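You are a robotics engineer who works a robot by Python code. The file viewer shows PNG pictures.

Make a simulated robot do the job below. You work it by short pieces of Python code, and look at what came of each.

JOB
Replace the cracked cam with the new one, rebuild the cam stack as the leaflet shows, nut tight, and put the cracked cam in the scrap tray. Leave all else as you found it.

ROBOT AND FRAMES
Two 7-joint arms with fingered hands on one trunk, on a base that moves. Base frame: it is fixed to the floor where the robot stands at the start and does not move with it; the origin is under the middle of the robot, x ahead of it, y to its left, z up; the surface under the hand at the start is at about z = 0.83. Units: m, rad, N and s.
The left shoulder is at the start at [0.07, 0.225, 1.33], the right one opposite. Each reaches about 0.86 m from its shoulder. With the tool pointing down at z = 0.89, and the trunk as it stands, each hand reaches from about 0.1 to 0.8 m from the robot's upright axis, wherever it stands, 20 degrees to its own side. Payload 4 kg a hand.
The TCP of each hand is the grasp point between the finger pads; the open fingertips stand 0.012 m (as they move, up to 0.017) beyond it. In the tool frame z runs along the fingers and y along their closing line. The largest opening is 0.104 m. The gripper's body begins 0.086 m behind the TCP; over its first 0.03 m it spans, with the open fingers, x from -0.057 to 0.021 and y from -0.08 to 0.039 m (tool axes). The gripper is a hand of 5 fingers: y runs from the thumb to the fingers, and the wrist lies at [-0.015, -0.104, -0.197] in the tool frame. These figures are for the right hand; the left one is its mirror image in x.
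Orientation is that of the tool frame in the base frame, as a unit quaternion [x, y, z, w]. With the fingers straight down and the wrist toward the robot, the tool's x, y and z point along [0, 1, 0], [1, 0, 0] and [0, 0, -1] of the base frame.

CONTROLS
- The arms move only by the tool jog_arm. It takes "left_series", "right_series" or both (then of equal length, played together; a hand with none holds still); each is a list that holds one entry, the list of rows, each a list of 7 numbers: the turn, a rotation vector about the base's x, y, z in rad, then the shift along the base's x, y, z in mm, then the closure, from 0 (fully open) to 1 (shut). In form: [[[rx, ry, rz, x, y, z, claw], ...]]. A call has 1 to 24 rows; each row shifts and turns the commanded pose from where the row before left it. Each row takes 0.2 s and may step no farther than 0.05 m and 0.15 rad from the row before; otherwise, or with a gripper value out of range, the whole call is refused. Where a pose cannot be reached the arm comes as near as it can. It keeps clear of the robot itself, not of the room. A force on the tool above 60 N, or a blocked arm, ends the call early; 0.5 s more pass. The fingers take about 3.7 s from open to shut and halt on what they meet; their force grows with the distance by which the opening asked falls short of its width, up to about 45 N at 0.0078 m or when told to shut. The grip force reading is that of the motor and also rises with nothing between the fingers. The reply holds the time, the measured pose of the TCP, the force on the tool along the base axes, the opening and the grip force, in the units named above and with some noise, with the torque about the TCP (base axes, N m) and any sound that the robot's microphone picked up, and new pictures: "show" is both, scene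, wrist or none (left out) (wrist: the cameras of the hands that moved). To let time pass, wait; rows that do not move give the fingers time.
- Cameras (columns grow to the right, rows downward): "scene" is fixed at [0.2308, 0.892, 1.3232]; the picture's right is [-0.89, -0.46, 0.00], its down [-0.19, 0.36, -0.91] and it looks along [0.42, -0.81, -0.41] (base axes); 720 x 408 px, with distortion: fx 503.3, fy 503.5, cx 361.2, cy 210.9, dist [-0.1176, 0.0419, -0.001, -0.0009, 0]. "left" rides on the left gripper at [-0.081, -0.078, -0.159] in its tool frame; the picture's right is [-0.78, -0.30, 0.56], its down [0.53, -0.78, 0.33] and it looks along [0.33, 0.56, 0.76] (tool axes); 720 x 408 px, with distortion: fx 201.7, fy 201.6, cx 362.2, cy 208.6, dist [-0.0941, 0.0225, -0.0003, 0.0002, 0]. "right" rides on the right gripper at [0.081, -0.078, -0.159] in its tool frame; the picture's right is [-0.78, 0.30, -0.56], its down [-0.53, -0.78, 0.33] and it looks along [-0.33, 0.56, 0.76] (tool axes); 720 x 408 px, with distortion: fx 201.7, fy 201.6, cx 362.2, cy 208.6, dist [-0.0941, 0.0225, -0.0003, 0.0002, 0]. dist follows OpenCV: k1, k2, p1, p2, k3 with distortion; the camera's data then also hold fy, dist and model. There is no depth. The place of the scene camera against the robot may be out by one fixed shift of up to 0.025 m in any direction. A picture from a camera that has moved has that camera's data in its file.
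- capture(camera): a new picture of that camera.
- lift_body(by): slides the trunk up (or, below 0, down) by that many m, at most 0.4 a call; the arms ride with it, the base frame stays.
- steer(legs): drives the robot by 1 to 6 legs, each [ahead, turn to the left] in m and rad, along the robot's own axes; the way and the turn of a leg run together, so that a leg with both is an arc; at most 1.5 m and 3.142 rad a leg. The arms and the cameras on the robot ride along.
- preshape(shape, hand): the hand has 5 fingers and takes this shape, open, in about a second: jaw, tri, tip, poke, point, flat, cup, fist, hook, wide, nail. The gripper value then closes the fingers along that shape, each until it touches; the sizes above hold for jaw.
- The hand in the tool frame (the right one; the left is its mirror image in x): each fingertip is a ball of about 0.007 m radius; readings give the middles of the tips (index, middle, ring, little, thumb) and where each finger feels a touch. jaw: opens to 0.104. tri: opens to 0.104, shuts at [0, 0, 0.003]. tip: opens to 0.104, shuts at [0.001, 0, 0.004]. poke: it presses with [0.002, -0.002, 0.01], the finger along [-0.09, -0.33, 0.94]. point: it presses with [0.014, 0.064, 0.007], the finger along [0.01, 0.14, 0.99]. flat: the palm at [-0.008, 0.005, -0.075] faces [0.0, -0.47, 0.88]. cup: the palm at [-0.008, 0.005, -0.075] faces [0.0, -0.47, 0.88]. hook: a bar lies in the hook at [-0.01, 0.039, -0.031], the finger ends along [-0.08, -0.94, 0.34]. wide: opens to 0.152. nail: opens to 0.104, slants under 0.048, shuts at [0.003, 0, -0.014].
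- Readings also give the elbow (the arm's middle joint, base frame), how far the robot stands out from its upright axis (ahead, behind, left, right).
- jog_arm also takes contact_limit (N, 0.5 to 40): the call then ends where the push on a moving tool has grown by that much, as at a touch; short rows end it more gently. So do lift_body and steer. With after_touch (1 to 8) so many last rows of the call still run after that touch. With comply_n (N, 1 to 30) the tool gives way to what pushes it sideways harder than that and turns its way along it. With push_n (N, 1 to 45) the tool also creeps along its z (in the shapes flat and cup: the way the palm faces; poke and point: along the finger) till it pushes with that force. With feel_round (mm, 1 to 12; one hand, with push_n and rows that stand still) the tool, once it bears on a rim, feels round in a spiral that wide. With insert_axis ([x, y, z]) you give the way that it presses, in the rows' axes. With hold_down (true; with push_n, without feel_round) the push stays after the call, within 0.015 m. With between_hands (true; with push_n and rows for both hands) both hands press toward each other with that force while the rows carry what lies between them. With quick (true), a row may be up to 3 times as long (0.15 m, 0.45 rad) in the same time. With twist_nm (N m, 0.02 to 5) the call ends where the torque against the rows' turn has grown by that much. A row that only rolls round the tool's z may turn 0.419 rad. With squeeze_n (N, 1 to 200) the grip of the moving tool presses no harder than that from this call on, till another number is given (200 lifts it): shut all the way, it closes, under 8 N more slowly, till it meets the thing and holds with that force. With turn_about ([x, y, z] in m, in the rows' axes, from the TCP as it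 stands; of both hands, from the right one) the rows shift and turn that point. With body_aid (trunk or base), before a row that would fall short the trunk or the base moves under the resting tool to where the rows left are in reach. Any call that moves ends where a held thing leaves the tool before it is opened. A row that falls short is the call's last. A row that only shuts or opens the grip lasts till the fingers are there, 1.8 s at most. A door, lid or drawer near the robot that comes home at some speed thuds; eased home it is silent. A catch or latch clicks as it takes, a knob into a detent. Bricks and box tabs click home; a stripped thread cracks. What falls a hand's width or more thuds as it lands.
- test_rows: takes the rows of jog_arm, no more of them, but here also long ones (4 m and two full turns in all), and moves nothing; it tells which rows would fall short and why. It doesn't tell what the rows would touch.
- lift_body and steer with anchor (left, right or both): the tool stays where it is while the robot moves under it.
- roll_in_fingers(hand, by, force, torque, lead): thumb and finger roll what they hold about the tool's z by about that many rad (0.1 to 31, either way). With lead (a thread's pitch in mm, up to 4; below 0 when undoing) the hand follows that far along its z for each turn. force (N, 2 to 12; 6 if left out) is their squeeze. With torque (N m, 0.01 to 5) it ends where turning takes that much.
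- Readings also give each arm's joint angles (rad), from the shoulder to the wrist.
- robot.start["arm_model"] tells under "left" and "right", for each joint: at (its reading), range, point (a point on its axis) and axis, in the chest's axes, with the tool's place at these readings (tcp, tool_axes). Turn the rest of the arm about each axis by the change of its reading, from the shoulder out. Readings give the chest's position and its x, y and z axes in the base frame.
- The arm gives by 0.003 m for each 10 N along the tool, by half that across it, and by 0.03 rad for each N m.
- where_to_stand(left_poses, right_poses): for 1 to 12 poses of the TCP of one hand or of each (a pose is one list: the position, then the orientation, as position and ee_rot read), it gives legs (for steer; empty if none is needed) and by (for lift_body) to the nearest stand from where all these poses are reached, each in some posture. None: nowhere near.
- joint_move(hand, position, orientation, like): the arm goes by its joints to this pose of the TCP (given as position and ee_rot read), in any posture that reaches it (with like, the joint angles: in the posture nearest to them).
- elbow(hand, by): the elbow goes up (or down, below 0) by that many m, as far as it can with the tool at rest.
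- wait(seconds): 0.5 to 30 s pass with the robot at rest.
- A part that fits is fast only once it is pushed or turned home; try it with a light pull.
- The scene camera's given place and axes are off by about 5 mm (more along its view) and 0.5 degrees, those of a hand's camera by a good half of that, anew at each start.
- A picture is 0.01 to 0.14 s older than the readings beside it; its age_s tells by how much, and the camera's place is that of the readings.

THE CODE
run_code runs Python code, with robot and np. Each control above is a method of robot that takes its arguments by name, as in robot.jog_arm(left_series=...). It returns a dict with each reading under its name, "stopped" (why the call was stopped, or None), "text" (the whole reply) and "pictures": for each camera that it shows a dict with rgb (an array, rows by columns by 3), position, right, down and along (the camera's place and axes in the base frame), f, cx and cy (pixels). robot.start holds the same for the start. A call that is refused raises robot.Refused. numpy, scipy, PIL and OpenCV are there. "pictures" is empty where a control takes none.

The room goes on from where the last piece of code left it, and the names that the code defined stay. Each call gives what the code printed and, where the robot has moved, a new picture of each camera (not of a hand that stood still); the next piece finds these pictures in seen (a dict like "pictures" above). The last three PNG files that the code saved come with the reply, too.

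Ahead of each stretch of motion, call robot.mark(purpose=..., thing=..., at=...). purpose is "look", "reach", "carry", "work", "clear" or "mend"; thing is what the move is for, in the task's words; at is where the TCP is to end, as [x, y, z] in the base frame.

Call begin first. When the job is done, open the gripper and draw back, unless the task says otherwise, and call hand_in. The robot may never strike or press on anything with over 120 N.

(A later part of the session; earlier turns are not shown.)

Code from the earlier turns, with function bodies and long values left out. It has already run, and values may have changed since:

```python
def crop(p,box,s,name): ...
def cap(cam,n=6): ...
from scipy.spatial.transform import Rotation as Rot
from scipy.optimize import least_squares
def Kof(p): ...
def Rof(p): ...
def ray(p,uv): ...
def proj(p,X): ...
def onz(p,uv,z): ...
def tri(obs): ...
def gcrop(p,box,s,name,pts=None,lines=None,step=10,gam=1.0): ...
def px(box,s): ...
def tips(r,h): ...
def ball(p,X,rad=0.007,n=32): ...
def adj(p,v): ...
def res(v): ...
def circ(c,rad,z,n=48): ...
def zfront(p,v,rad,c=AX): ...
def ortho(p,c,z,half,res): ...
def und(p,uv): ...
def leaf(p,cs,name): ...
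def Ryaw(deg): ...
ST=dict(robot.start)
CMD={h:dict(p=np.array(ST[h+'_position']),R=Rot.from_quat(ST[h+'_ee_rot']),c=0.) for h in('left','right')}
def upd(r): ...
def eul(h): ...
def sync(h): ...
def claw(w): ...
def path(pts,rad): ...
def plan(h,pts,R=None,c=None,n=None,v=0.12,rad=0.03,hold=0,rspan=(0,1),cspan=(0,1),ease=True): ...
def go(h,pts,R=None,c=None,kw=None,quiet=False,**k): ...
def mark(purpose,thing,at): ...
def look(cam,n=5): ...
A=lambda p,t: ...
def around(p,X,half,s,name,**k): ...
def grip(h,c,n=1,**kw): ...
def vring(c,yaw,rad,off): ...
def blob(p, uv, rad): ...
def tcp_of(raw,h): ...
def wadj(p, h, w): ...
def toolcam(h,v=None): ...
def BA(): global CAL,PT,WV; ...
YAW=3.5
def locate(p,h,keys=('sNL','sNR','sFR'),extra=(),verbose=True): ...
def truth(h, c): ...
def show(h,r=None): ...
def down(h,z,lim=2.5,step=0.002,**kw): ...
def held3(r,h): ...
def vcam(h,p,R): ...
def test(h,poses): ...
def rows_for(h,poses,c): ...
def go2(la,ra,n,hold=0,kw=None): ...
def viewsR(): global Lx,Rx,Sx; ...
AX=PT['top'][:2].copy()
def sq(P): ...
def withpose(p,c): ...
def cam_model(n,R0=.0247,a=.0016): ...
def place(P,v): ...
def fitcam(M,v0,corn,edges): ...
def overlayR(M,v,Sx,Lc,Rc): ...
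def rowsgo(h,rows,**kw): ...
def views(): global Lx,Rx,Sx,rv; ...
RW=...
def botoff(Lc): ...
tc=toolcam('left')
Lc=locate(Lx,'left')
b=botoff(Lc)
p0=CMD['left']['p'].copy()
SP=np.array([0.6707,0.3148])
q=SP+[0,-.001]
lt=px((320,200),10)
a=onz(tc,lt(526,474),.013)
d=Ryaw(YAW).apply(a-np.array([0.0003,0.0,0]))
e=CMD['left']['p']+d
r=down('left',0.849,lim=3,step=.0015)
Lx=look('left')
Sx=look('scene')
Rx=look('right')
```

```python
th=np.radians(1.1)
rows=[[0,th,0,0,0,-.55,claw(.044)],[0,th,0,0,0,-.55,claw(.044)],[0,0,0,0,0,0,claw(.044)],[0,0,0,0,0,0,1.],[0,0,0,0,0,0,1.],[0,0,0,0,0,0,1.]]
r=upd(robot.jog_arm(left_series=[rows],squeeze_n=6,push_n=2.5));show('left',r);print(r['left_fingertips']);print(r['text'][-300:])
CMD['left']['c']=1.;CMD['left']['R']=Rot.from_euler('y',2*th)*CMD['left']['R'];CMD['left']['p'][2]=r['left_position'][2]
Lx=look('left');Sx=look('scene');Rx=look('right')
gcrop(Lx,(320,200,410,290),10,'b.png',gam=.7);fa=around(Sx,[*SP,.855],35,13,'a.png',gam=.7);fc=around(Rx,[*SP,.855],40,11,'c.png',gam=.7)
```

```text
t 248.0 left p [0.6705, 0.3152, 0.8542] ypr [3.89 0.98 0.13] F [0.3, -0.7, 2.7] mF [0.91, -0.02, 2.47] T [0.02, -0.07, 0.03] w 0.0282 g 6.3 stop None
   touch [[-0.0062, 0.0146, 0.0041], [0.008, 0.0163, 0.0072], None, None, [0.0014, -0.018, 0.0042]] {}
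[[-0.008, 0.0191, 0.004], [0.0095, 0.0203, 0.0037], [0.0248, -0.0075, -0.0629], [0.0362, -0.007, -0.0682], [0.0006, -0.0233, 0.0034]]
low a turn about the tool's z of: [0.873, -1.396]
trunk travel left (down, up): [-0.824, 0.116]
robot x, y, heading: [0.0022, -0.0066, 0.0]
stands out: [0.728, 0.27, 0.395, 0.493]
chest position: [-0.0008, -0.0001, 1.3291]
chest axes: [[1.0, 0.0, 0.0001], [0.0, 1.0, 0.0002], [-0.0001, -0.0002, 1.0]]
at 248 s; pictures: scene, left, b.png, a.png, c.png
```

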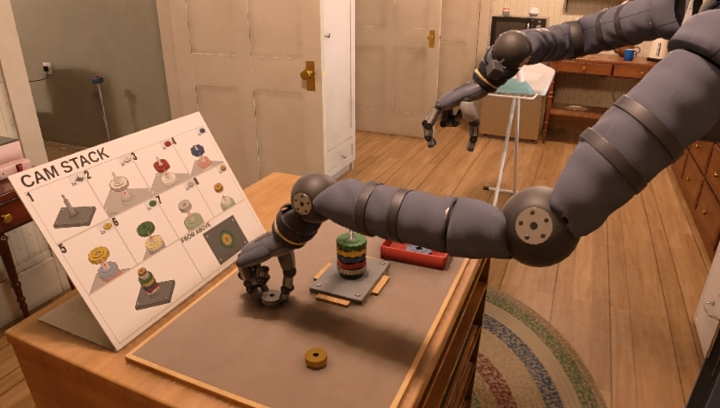

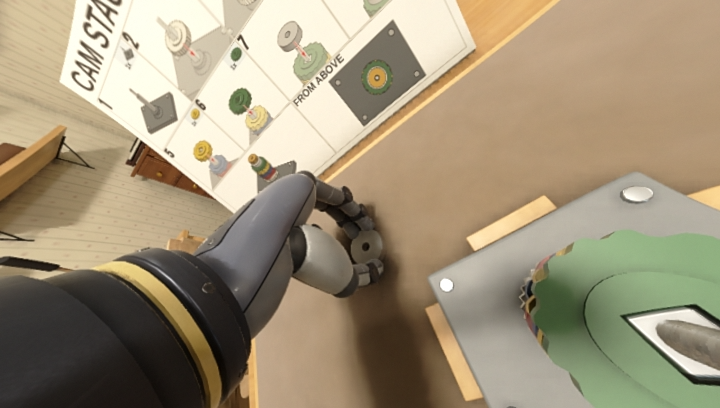

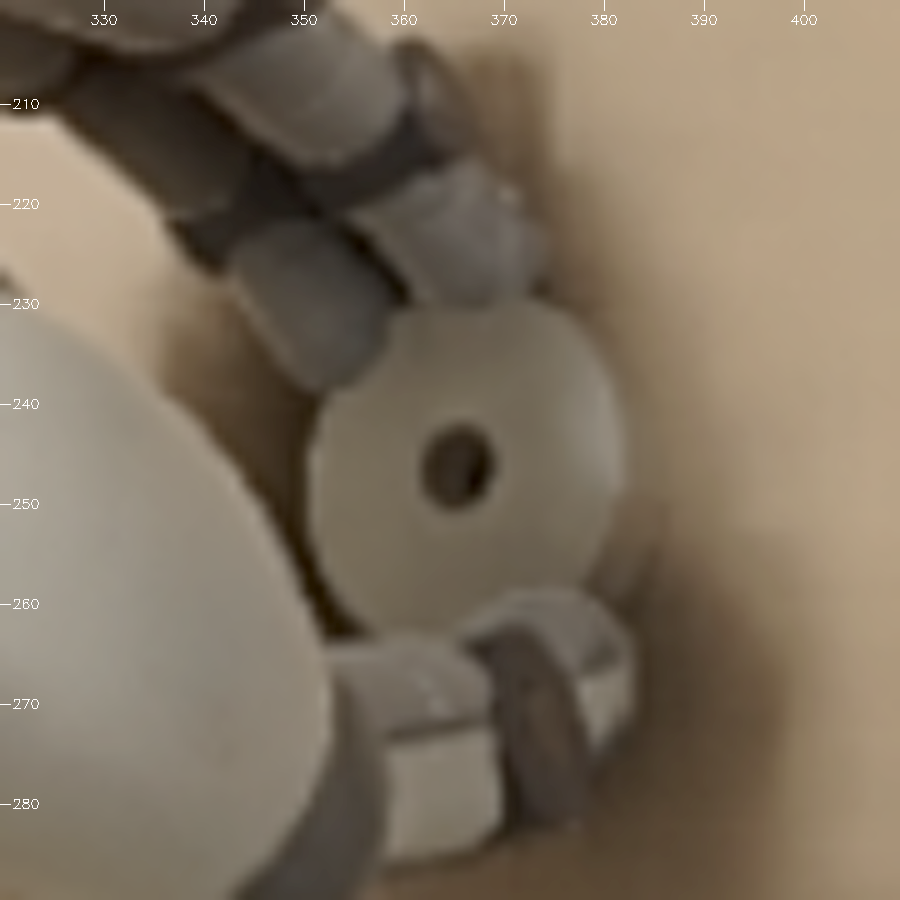

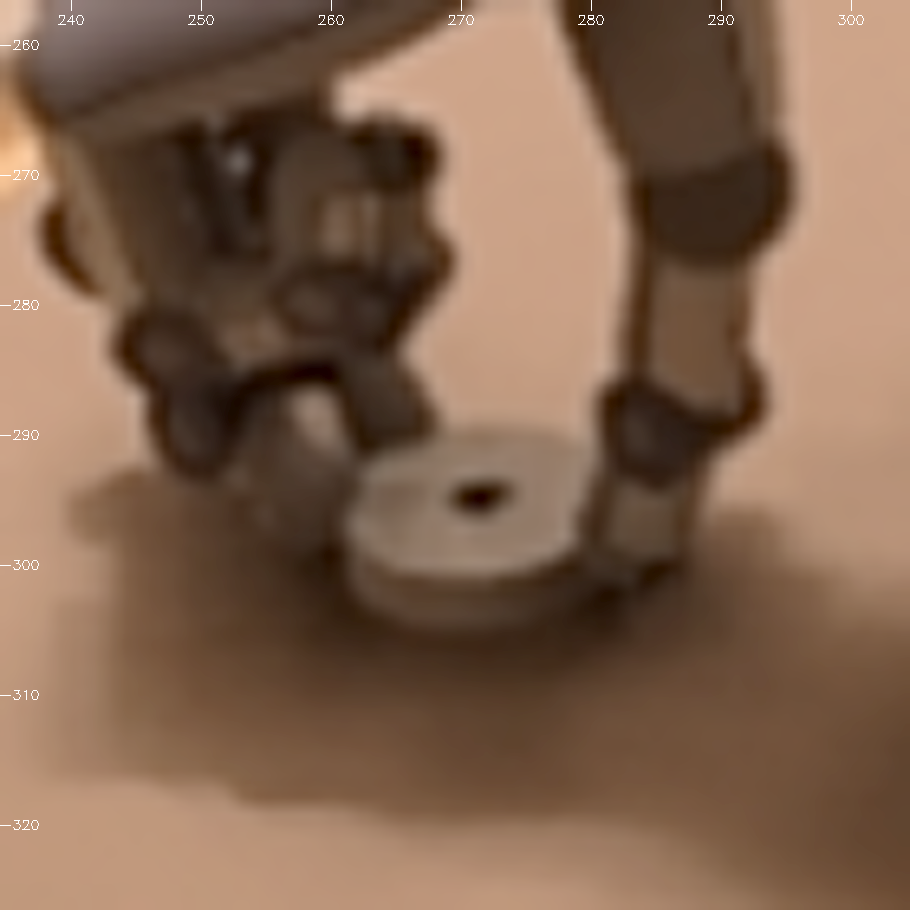

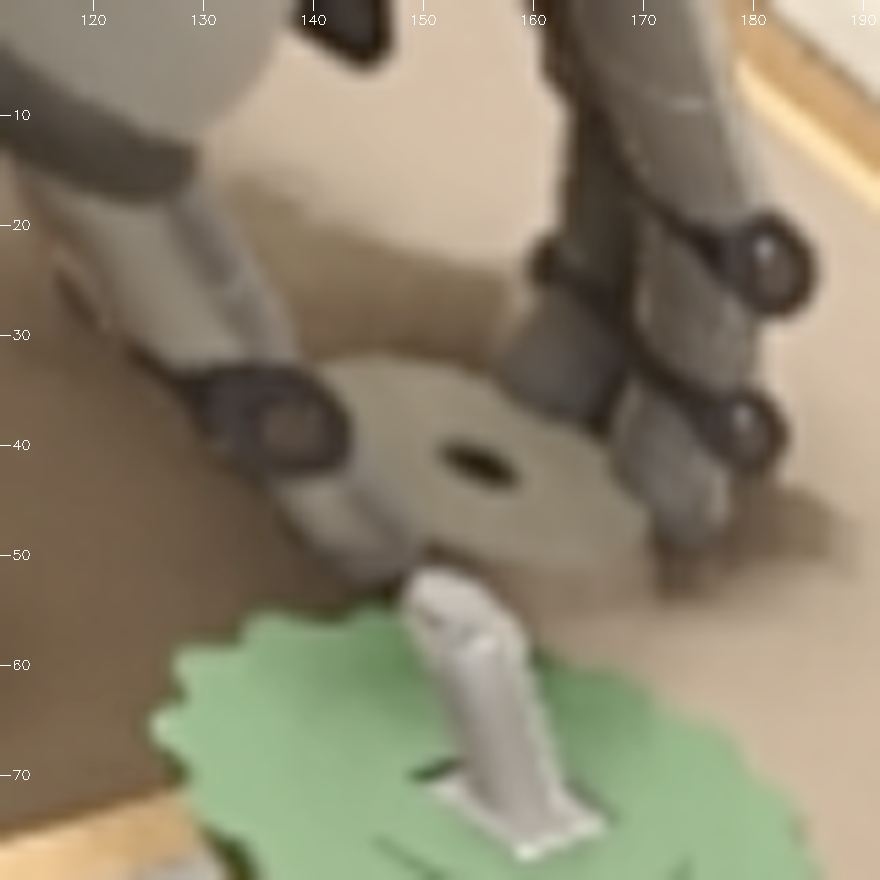

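```python
def darkblob(p,uv,rad):
    q=dict(p);q['rgb']=255-p['rgb'];return blob(q,uv,rad)
print(darkblob(Lx,(365.4,246.3),6.5))
mark('carry','spacer',[*AX,0.940])
p0=CMD['left']['p'].copy()
r=go('left',[p0+[0,0,.011]],n=3,hold=4)
Lx=look('left');Sx=look('scene');Rx=look('right');print(darkblob(Lx,(365.4,246.3),6.5))
gcrop(Lx,(320,200,410,290),10,'b.png',gam=.7);fa=around(Sx,[*SP,.855],35,13,'a.png',gam=.7);fc=around(Rx,[*SP,.855],40,11,'c.png',gam=.7)
```

```text
[365.34942828 246.24888213]
t 249.7 left p [0.6714, 0.3155, 0.8658] ypr [3.89 1.22 0.04] F [-0.1, -0.2, -1.4] mF [0.02, -0.24, -0.6] T [0.02, 0.01, -0.01] w 0.0279 g 6.1 stop None
   touch [[-0.0057, 0.0144, 0.0034], [0.0085, 0.015, 0.0042], None, None, [0.0014, -0.0177, 0.0033]] {}
[365.41908427 246.34793728]
at 250 s; pictures: scene, left, b.png, a.png, c.png
```

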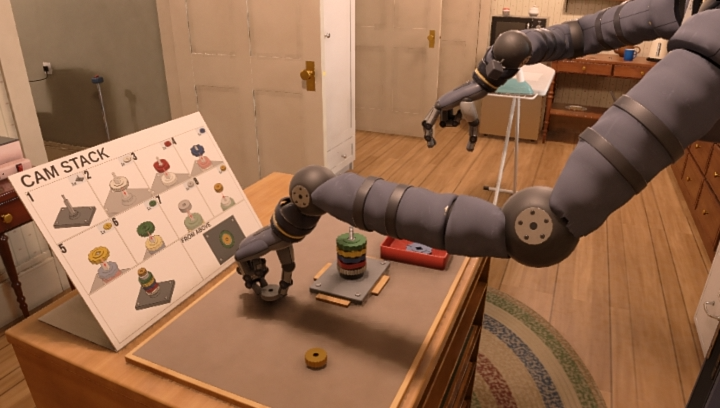

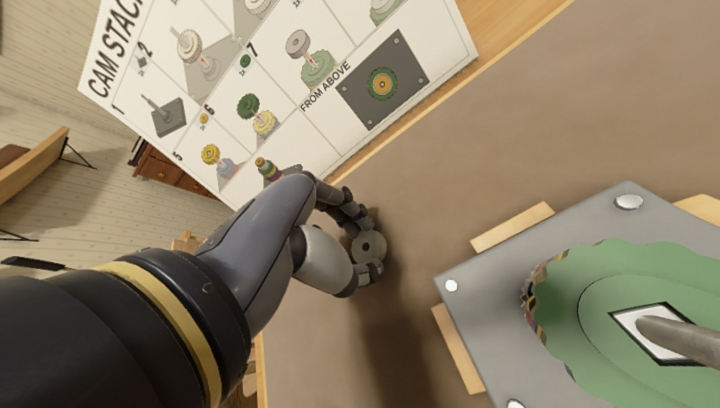

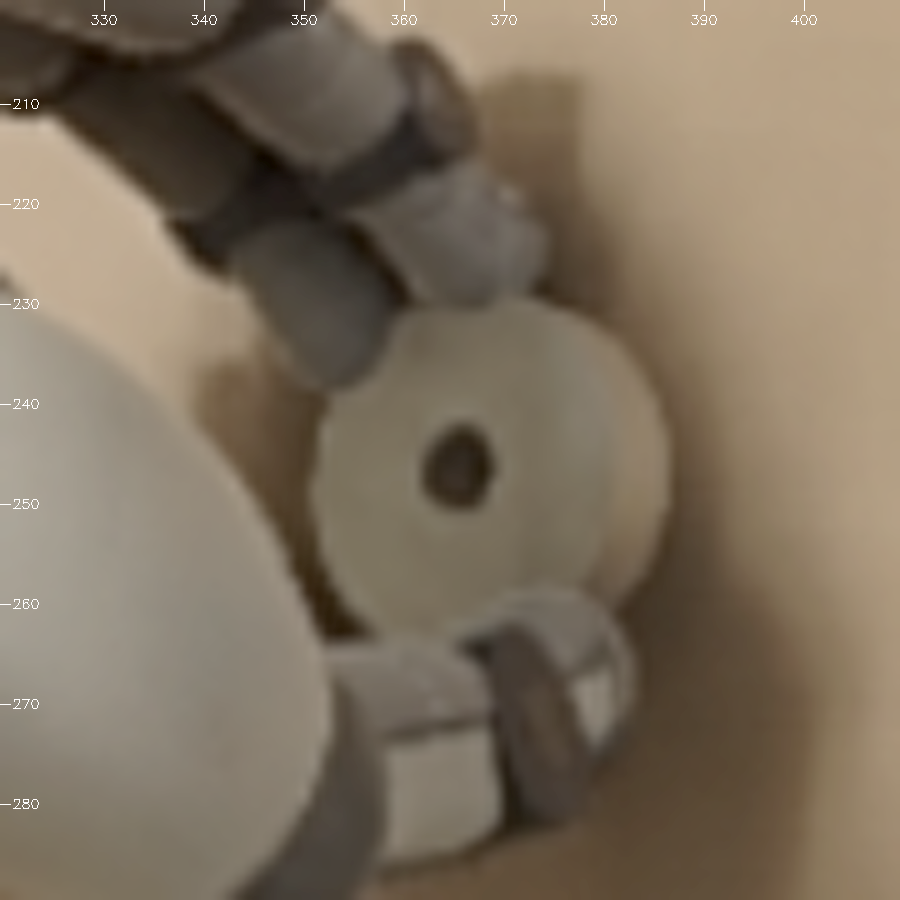

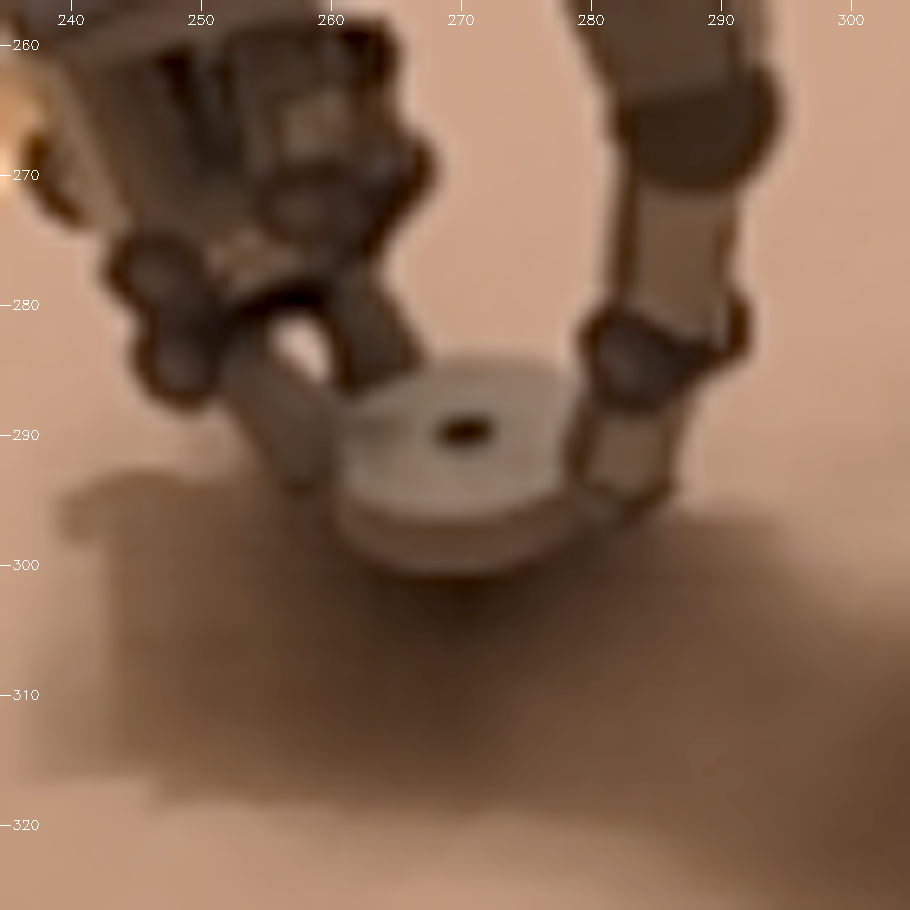

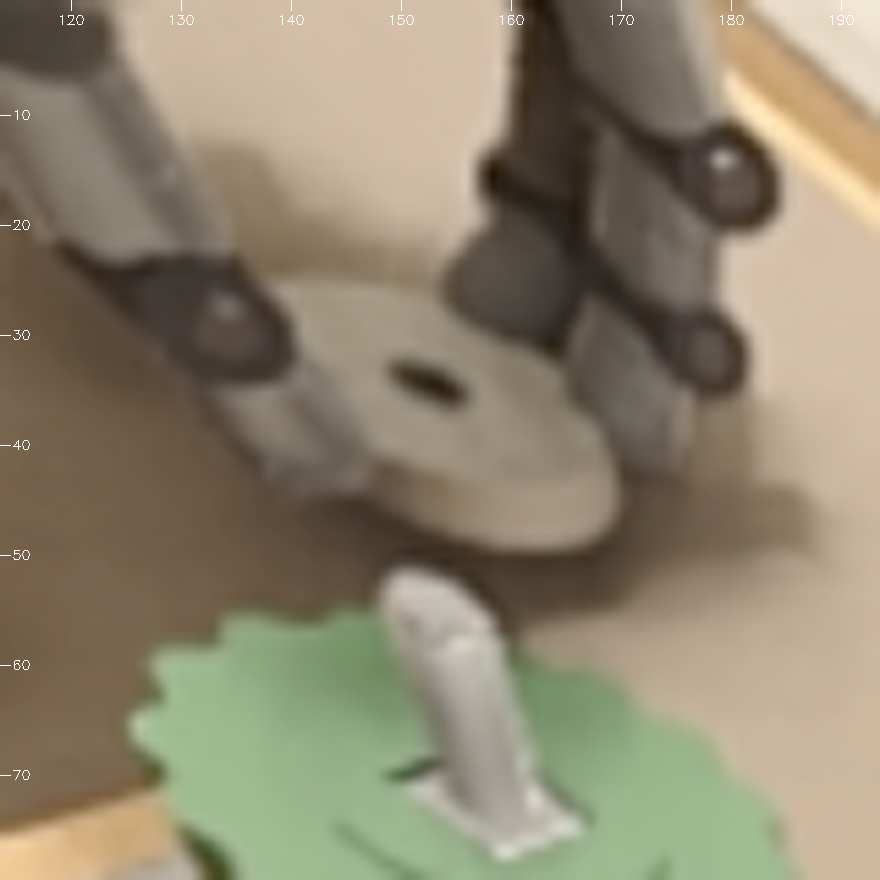

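```python
a=onz(tc,(365.42,246.35),.0036);d=CMD['left']['R'].apply(a);print(a,d)
q=AX-d[:2]-[0,.0008];p0=CMD['left']['p'].copy()
r=go('left',[[p0[0],p0[1],0.98],[*q,0.997],[*q,0.968]],rad=[0.07,0.022],n=15,hold=2)
views();Lc=locate(Lx,'left');print(darkblob(Lx,(365.4,246.3),6.5))
```

```text
[ 0.00119027 -0.00061181  0.0036    ] [-0.00075857  0.0011507  -0.0035849 ]
t 250.5 left p [0.6687, 0.3147, 0.8773] ypr [3.89 1.22 0.04] F [-0.5, 0.6, -0.8] mF None T [-0.06, -0.03, -0.03] w 0.0157 g 0.0 stop stopped in row 3 (left hand): the held thing left the tool; the commanded pose is now the measured one
   touch None {}
seen TCP [0.656  0.3102 0.9041] off axis mm [ 78.6 112.3] ypr [ -4.25 -25.36  -1.39] w [ -15.1   -4.    26.6    5.6 -462.3 -134.4] cost 60958.7
[360.89395477 246.4930995 ]
at 251 s; pictures: scene, left, a.png, b.png, c.png
```

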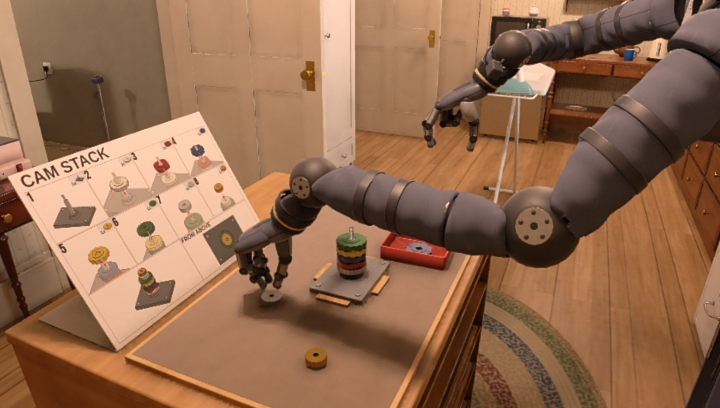

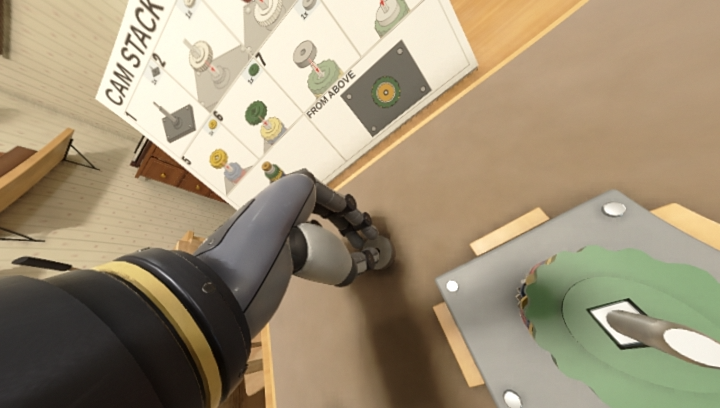

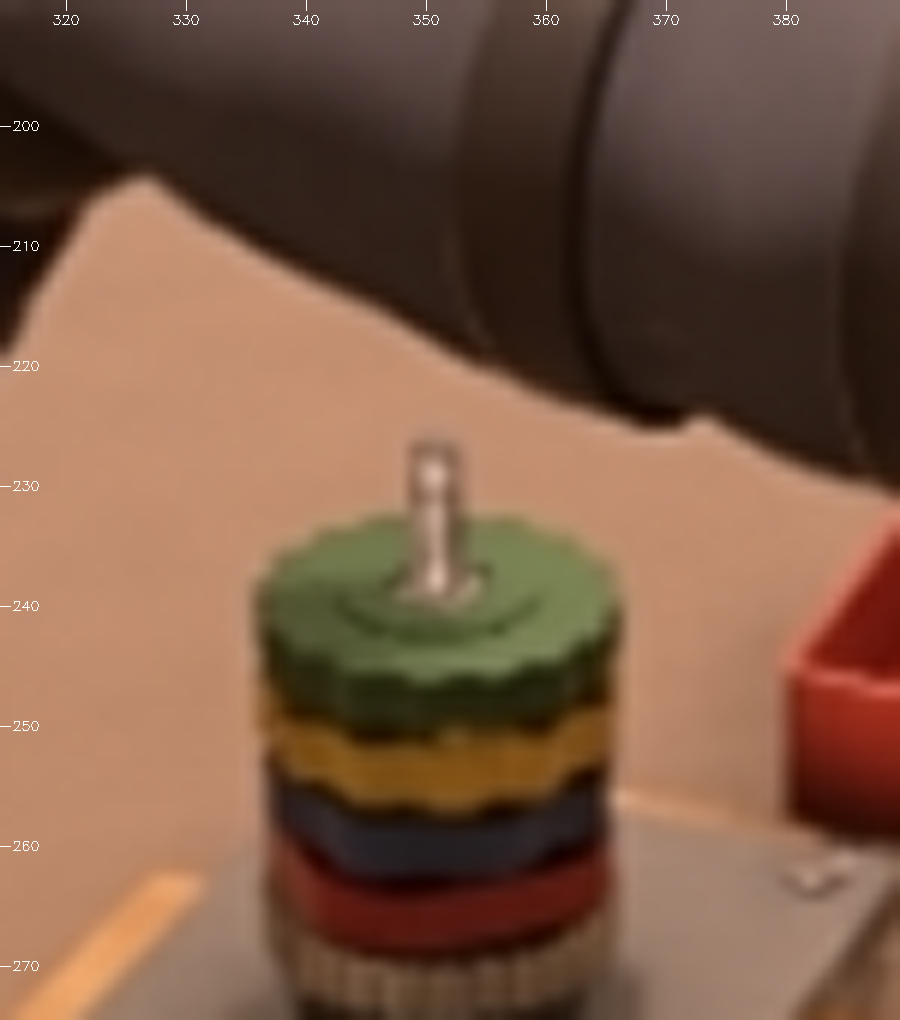

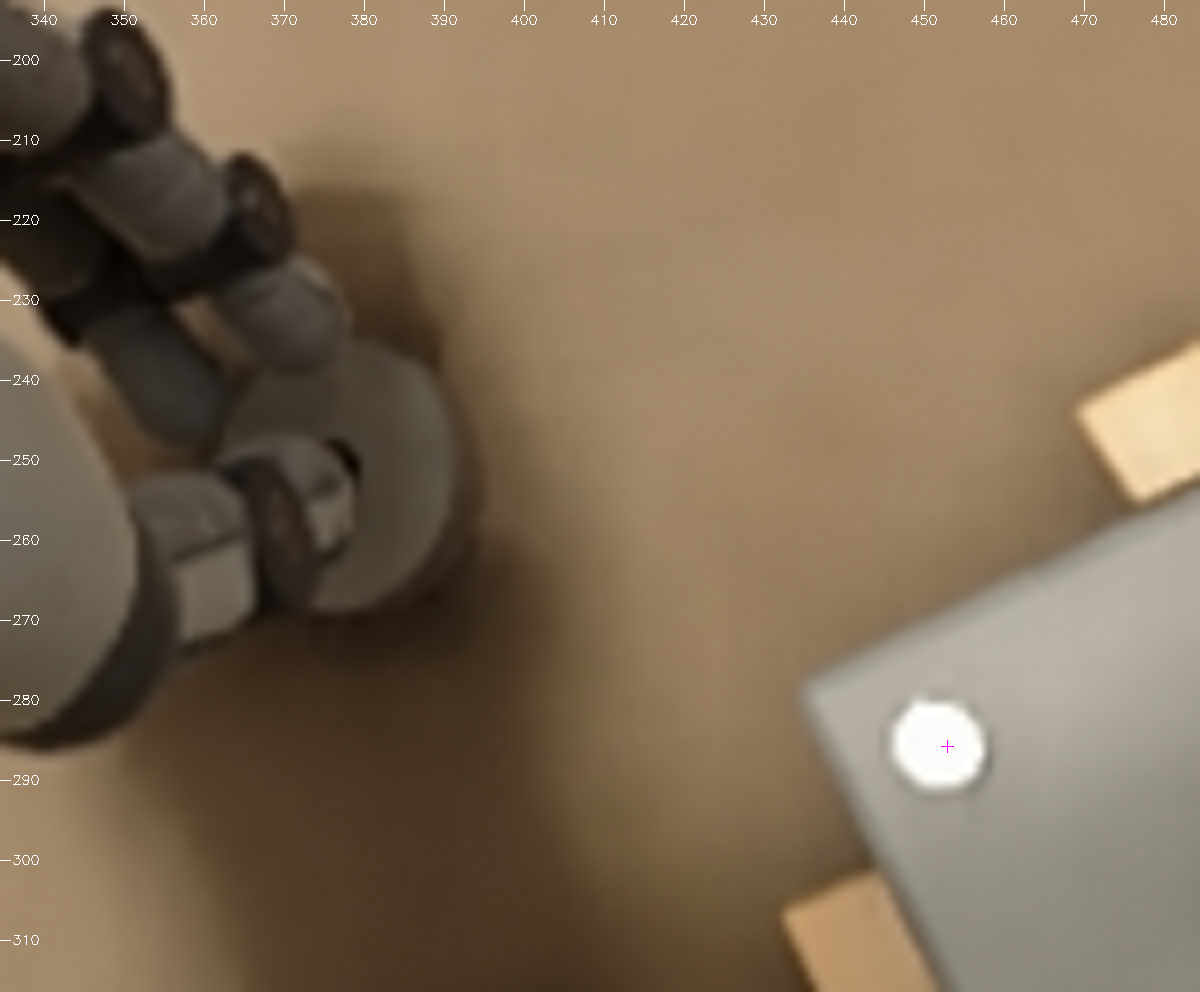

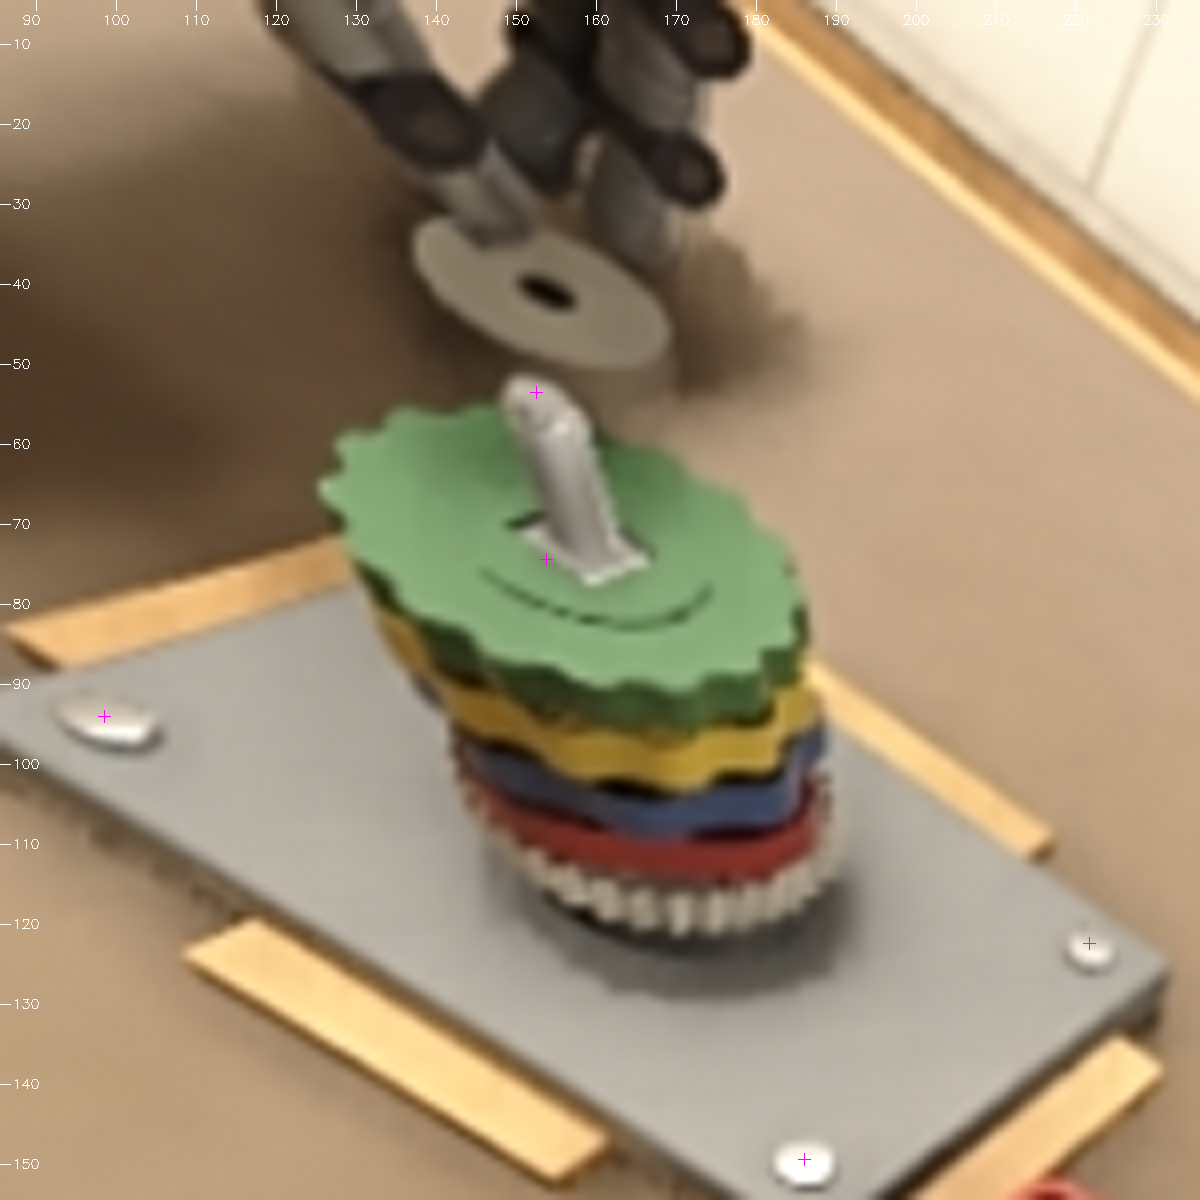

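```python
mark('mend','spacer',[*SP,0.85])
r=upd(robot.preshape(shape='nail',hand='left'));CMD['left']['c']=0;print(r['left_fingertips'])
r=grip('left',claw(.046),n=2);print(r['left_fingertips'])
Lx=look('left');Sx=look('scene');Rx=look('right')
def vsp():
    global fa,fc
    gcrop(Lx,(320,200,410,290),10,'b.png',gam=.7);fa=around(Sx,[*SP,.865],35,13,'a.png',gam=.7);fc=around(withpose(Rx,RW),[*SP,.855],40,11,'c.png',gam=.7)
vsp()
```

```text
[[-0.0011, 0.057, 0.0033], [0.009, -0.0047, -0.0464], [0.0258, -0.0067, -0.0552], [0.036, -0.0082, -0.0607], [-0.0005, -0.0584, 0.0022]]
t 254.1 left p [0.6689, 0.3147, 0.8771] ypr [3.89 1.22 0.04] F [0.3, 0.8, 0.5] mF [0.08, 0.06, 0.0] T [0.0, 0.0, -0.01] w 0.0469 g 0.0 stop None
   touch None {}
[[-0.0011, 0.0285, -0.0158], [0.0097, -0.0036, -0.048], [0.0258, -0.0067, -0.0552], [0.0357, -0.0082, -0.0624], [-0.001, -0.0314, -0.0144]]
at 254 s; pictures: scene, left, b.png, a.png, c.png
```

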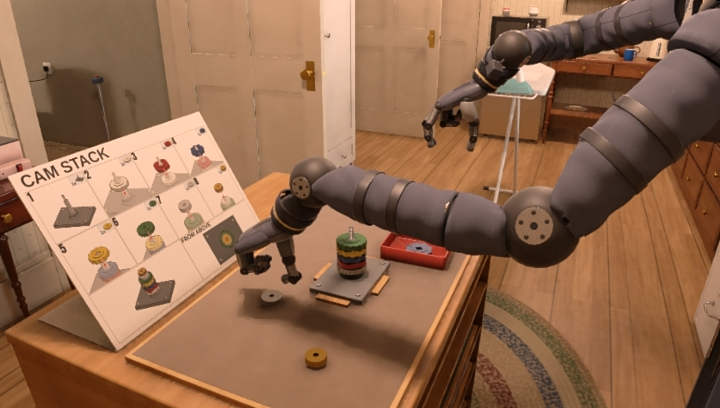

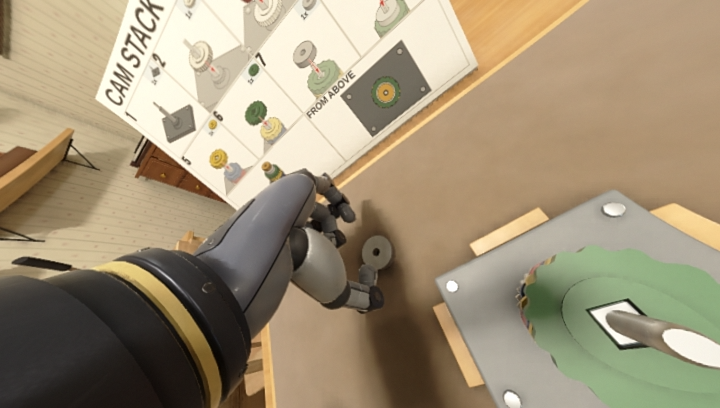

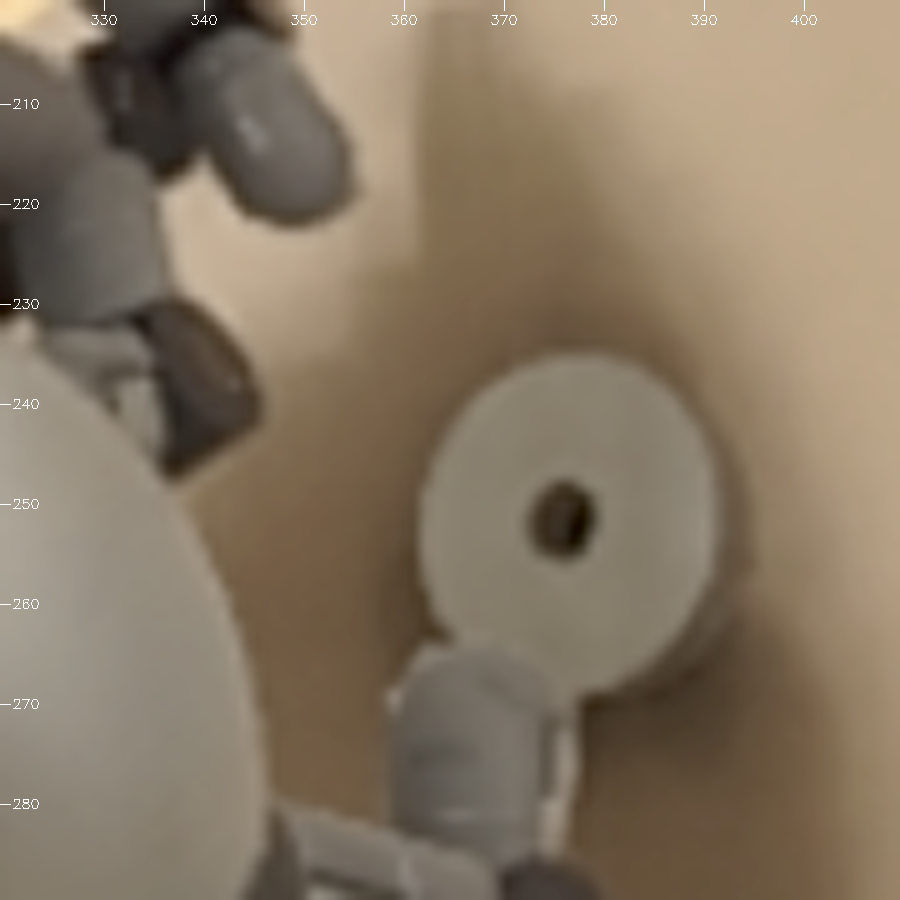

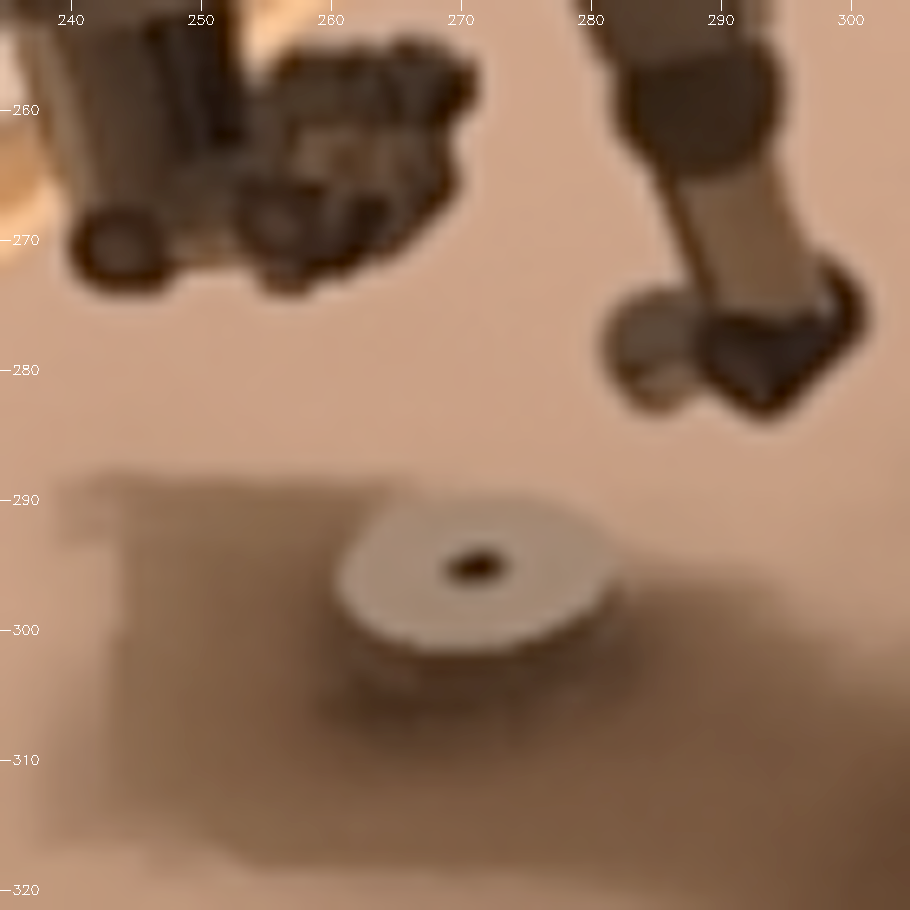

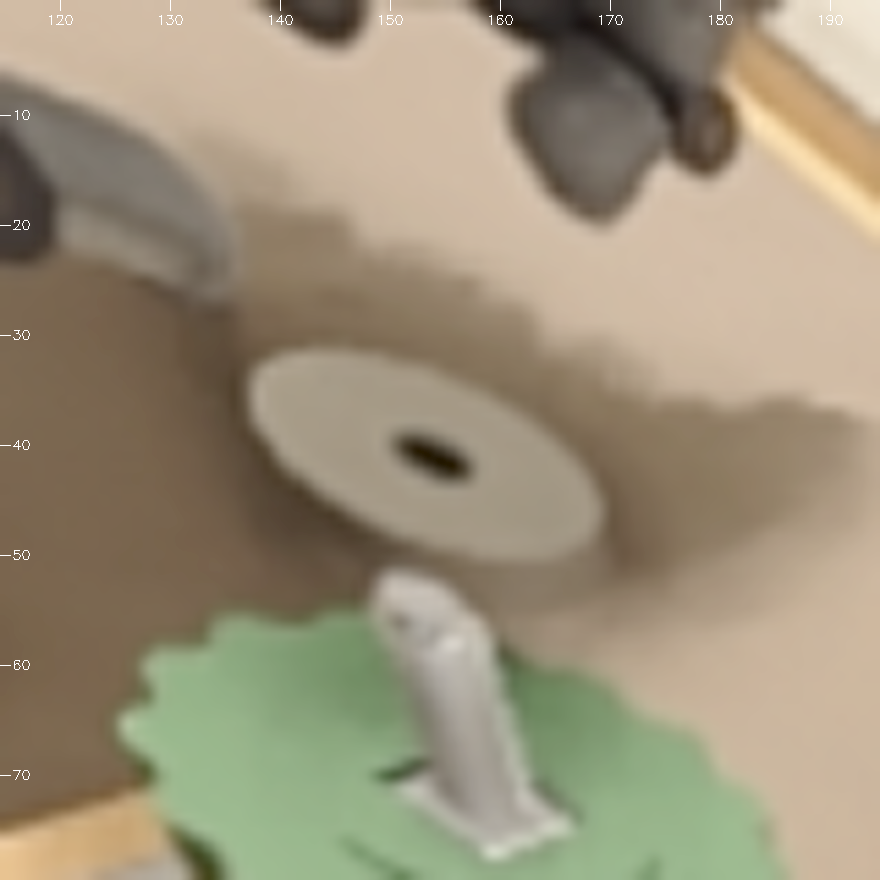

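```python
uv=darkblob(Lx,(375.9,251.7),6);a=onz(tc,uv,.0265);w=CMD['left']['R'].apply(a);print(uv,a,w)
tgt=Ryaw(YAW).apply([-.0013,-.0008,0])
e=CMD['left']['p']+w-tgt;e[2]=0.843;print(e)
mark('mend','spacer',[e[0],e[1],0.836])
r=go('left',[e],R=Ryaw(YAW),n=7,ease=False,kw=dict(contact_limit=3));print(r['left_fingertips'])
Lx=look('left');Sx=look('scene');Rx=look('right');vsp()
```

```text
[375.79745493 251.66891463] [ 0.00330455 -0.0011559   0.0265    ] [-0.0019398   0.00323692 -0.02646253]
[0.66747935 0.31928333 0.843     ]
t 255.9 left p [0.668, 0.3187, 0.8433] ypr [ 3.4   0.08 -0.08] F [-0.7, 0.8, -0.4] mF None T [-0.06, 0.01, 0.0] w 0.0461 g 0.0 stop None
   touch None {}
[[-0.0008, 0.0296, -0.0145], [0.0087, -0.0041, -0.0472], [0.0253, -0.0072, -0.0562], [0.0369, -0.0079, -0.062], [-0.0008, -0.0308, -0.015]]
at 256 s; pictures: scene, left, b.png, a.png, c.png
```

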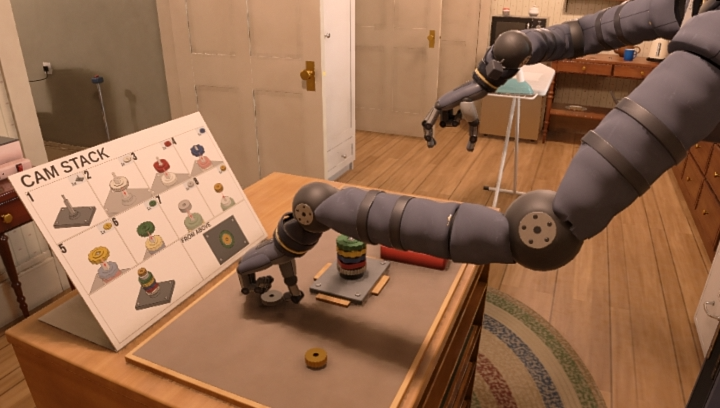

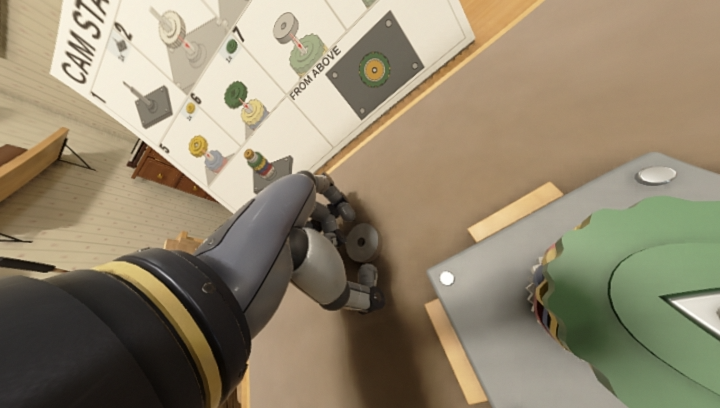

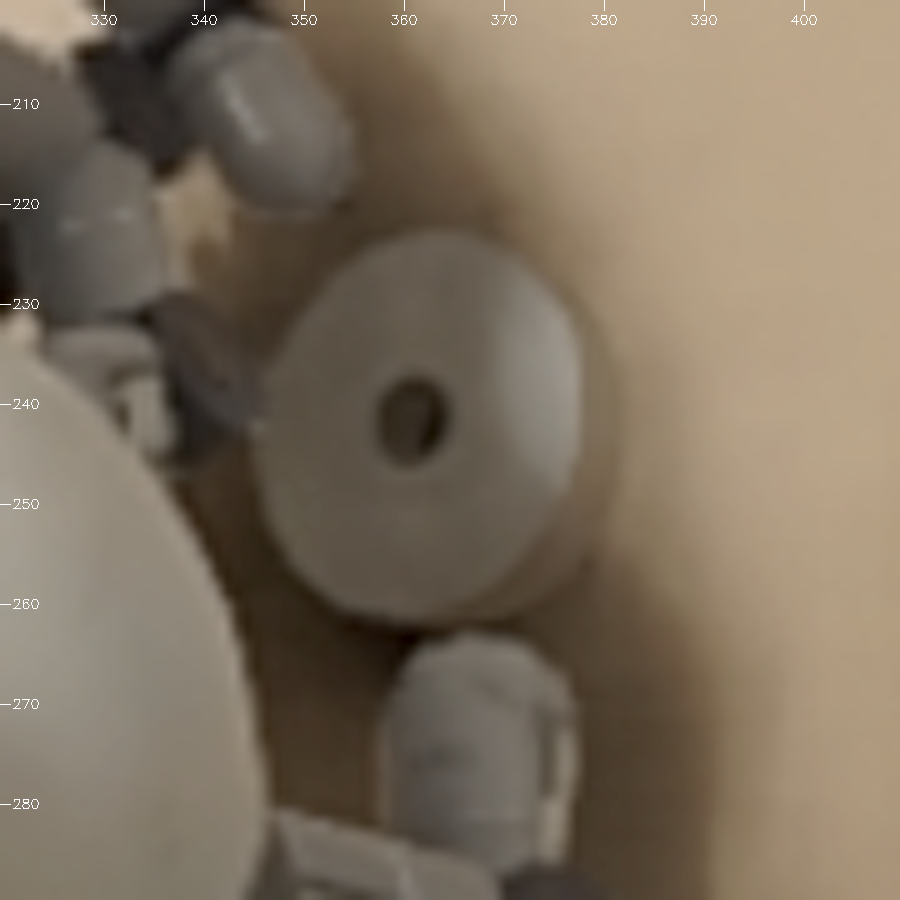

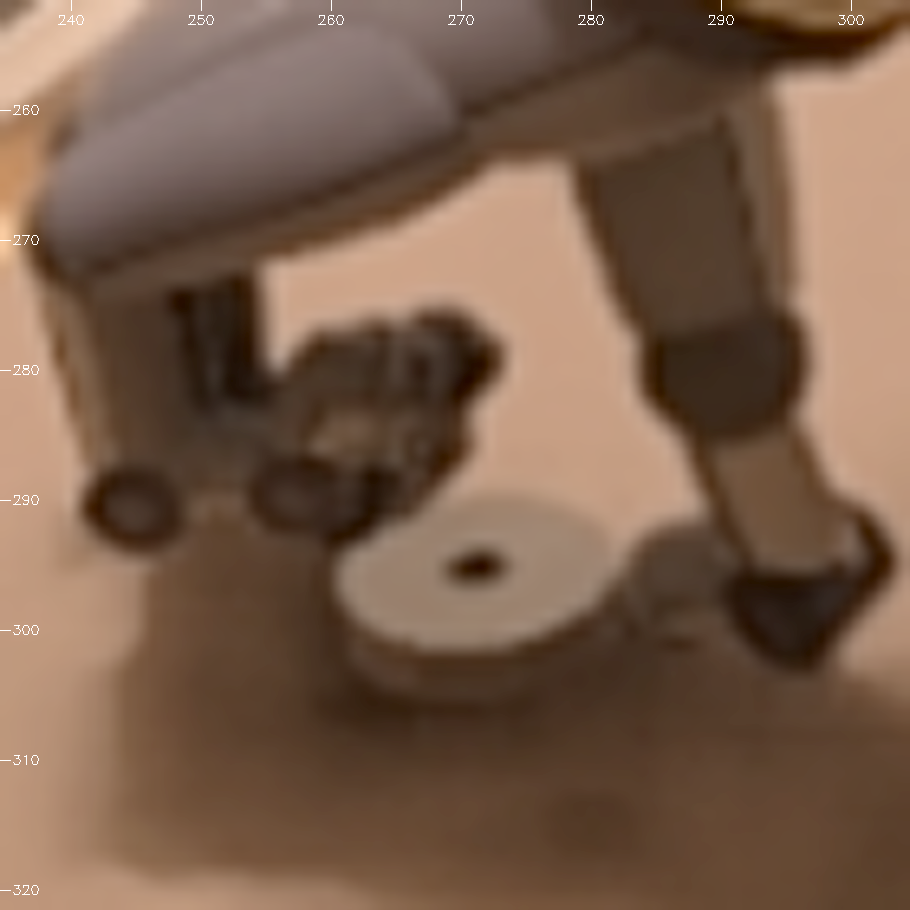

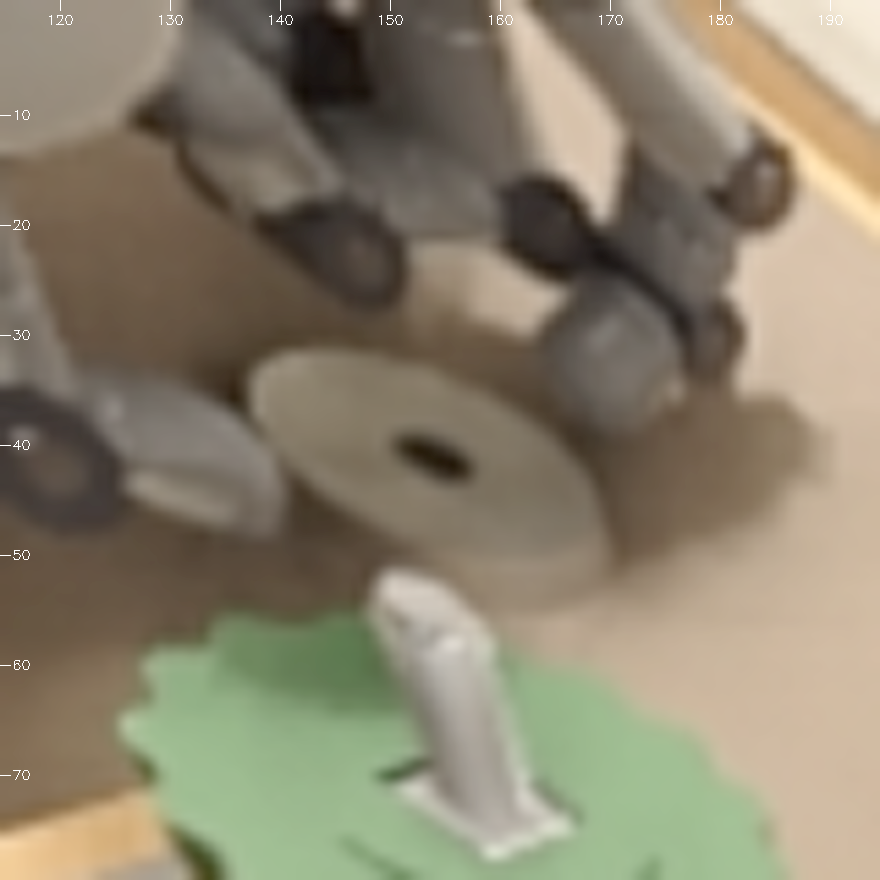

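```python
uv=darkblob(Lx,(360.7,241.8),6.5)
for z in(-.008,-.007,-.006):print(uv,onz(tc,uv,z))
print('index',onz(tc,(348.3,214.3),-.015),'thumb',onz(tc,(367.0,271.5),-.0148))
print(proj(tc,np.array(ST['left_fingertips'])[[0,4]]))
E=[lt(*u) for u in[(440,229),(580,400),(253,440),(400,624),(345,268),(540,283),(285,555)]]
for z in(-.010,-.007,-.004):
    P=np.array([onz(tc,u,z)[:2] for u in E]);so=least_squares(lambda v:np.hypot(*(P-v[:2]).T)-v[2],[0,0,.018]);print(z,so.x)
c=onz(tc,uv,-.007)
q=withpose(Lx,tc);gcrop(q,(320,200,410,290),12,'b.png',gam=.7,lines=[ball(q,np.array(x),rd) for x,rd in zip(np.array(ST['left_fingertips'])[[0,4]],(.0057,.007))]+[circ(c,.018,-.007),circ(c,.018,.001)])
print(tcp_of(Lx['raw'],'left')[0],tri([(Sx,(271.1,295.1)),(withpose(Rx,RW),(153.9,41.2))]))
```

```text
[360.70423493 241.63531509] [-0.00172477  0.00036048 -0.008     ]
[360.70423493 241.63531509] [-0.00119879  0.00088585 -0.007     ]
[360.70423493 241.63531509] [-0.00067282  0.00141121 -0.006     ]
index [-0.00231135  0.02906526 -0.015     ] thumb [-0.00176793 -0.02963001 -0.0148    ]
[[347.30590092 214.84017156]
 [366.39002658 273.3209732 ]]
-0.01 [-0.00251324 -0.00061993  0.01789254]
-0.007 [-0.00093     0.00095758  0.01825362]
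-0.004 [0.00065325 0.0025351  0.0186147 ]
[0.66716862 0.31718261 0.84331363] (array([0.66894245, 0.31664088, 0.85161405]), [array([0.08, 0.08]), array([ 0.06, -0.1 ])])
at 256 s; pictures: b.png
```

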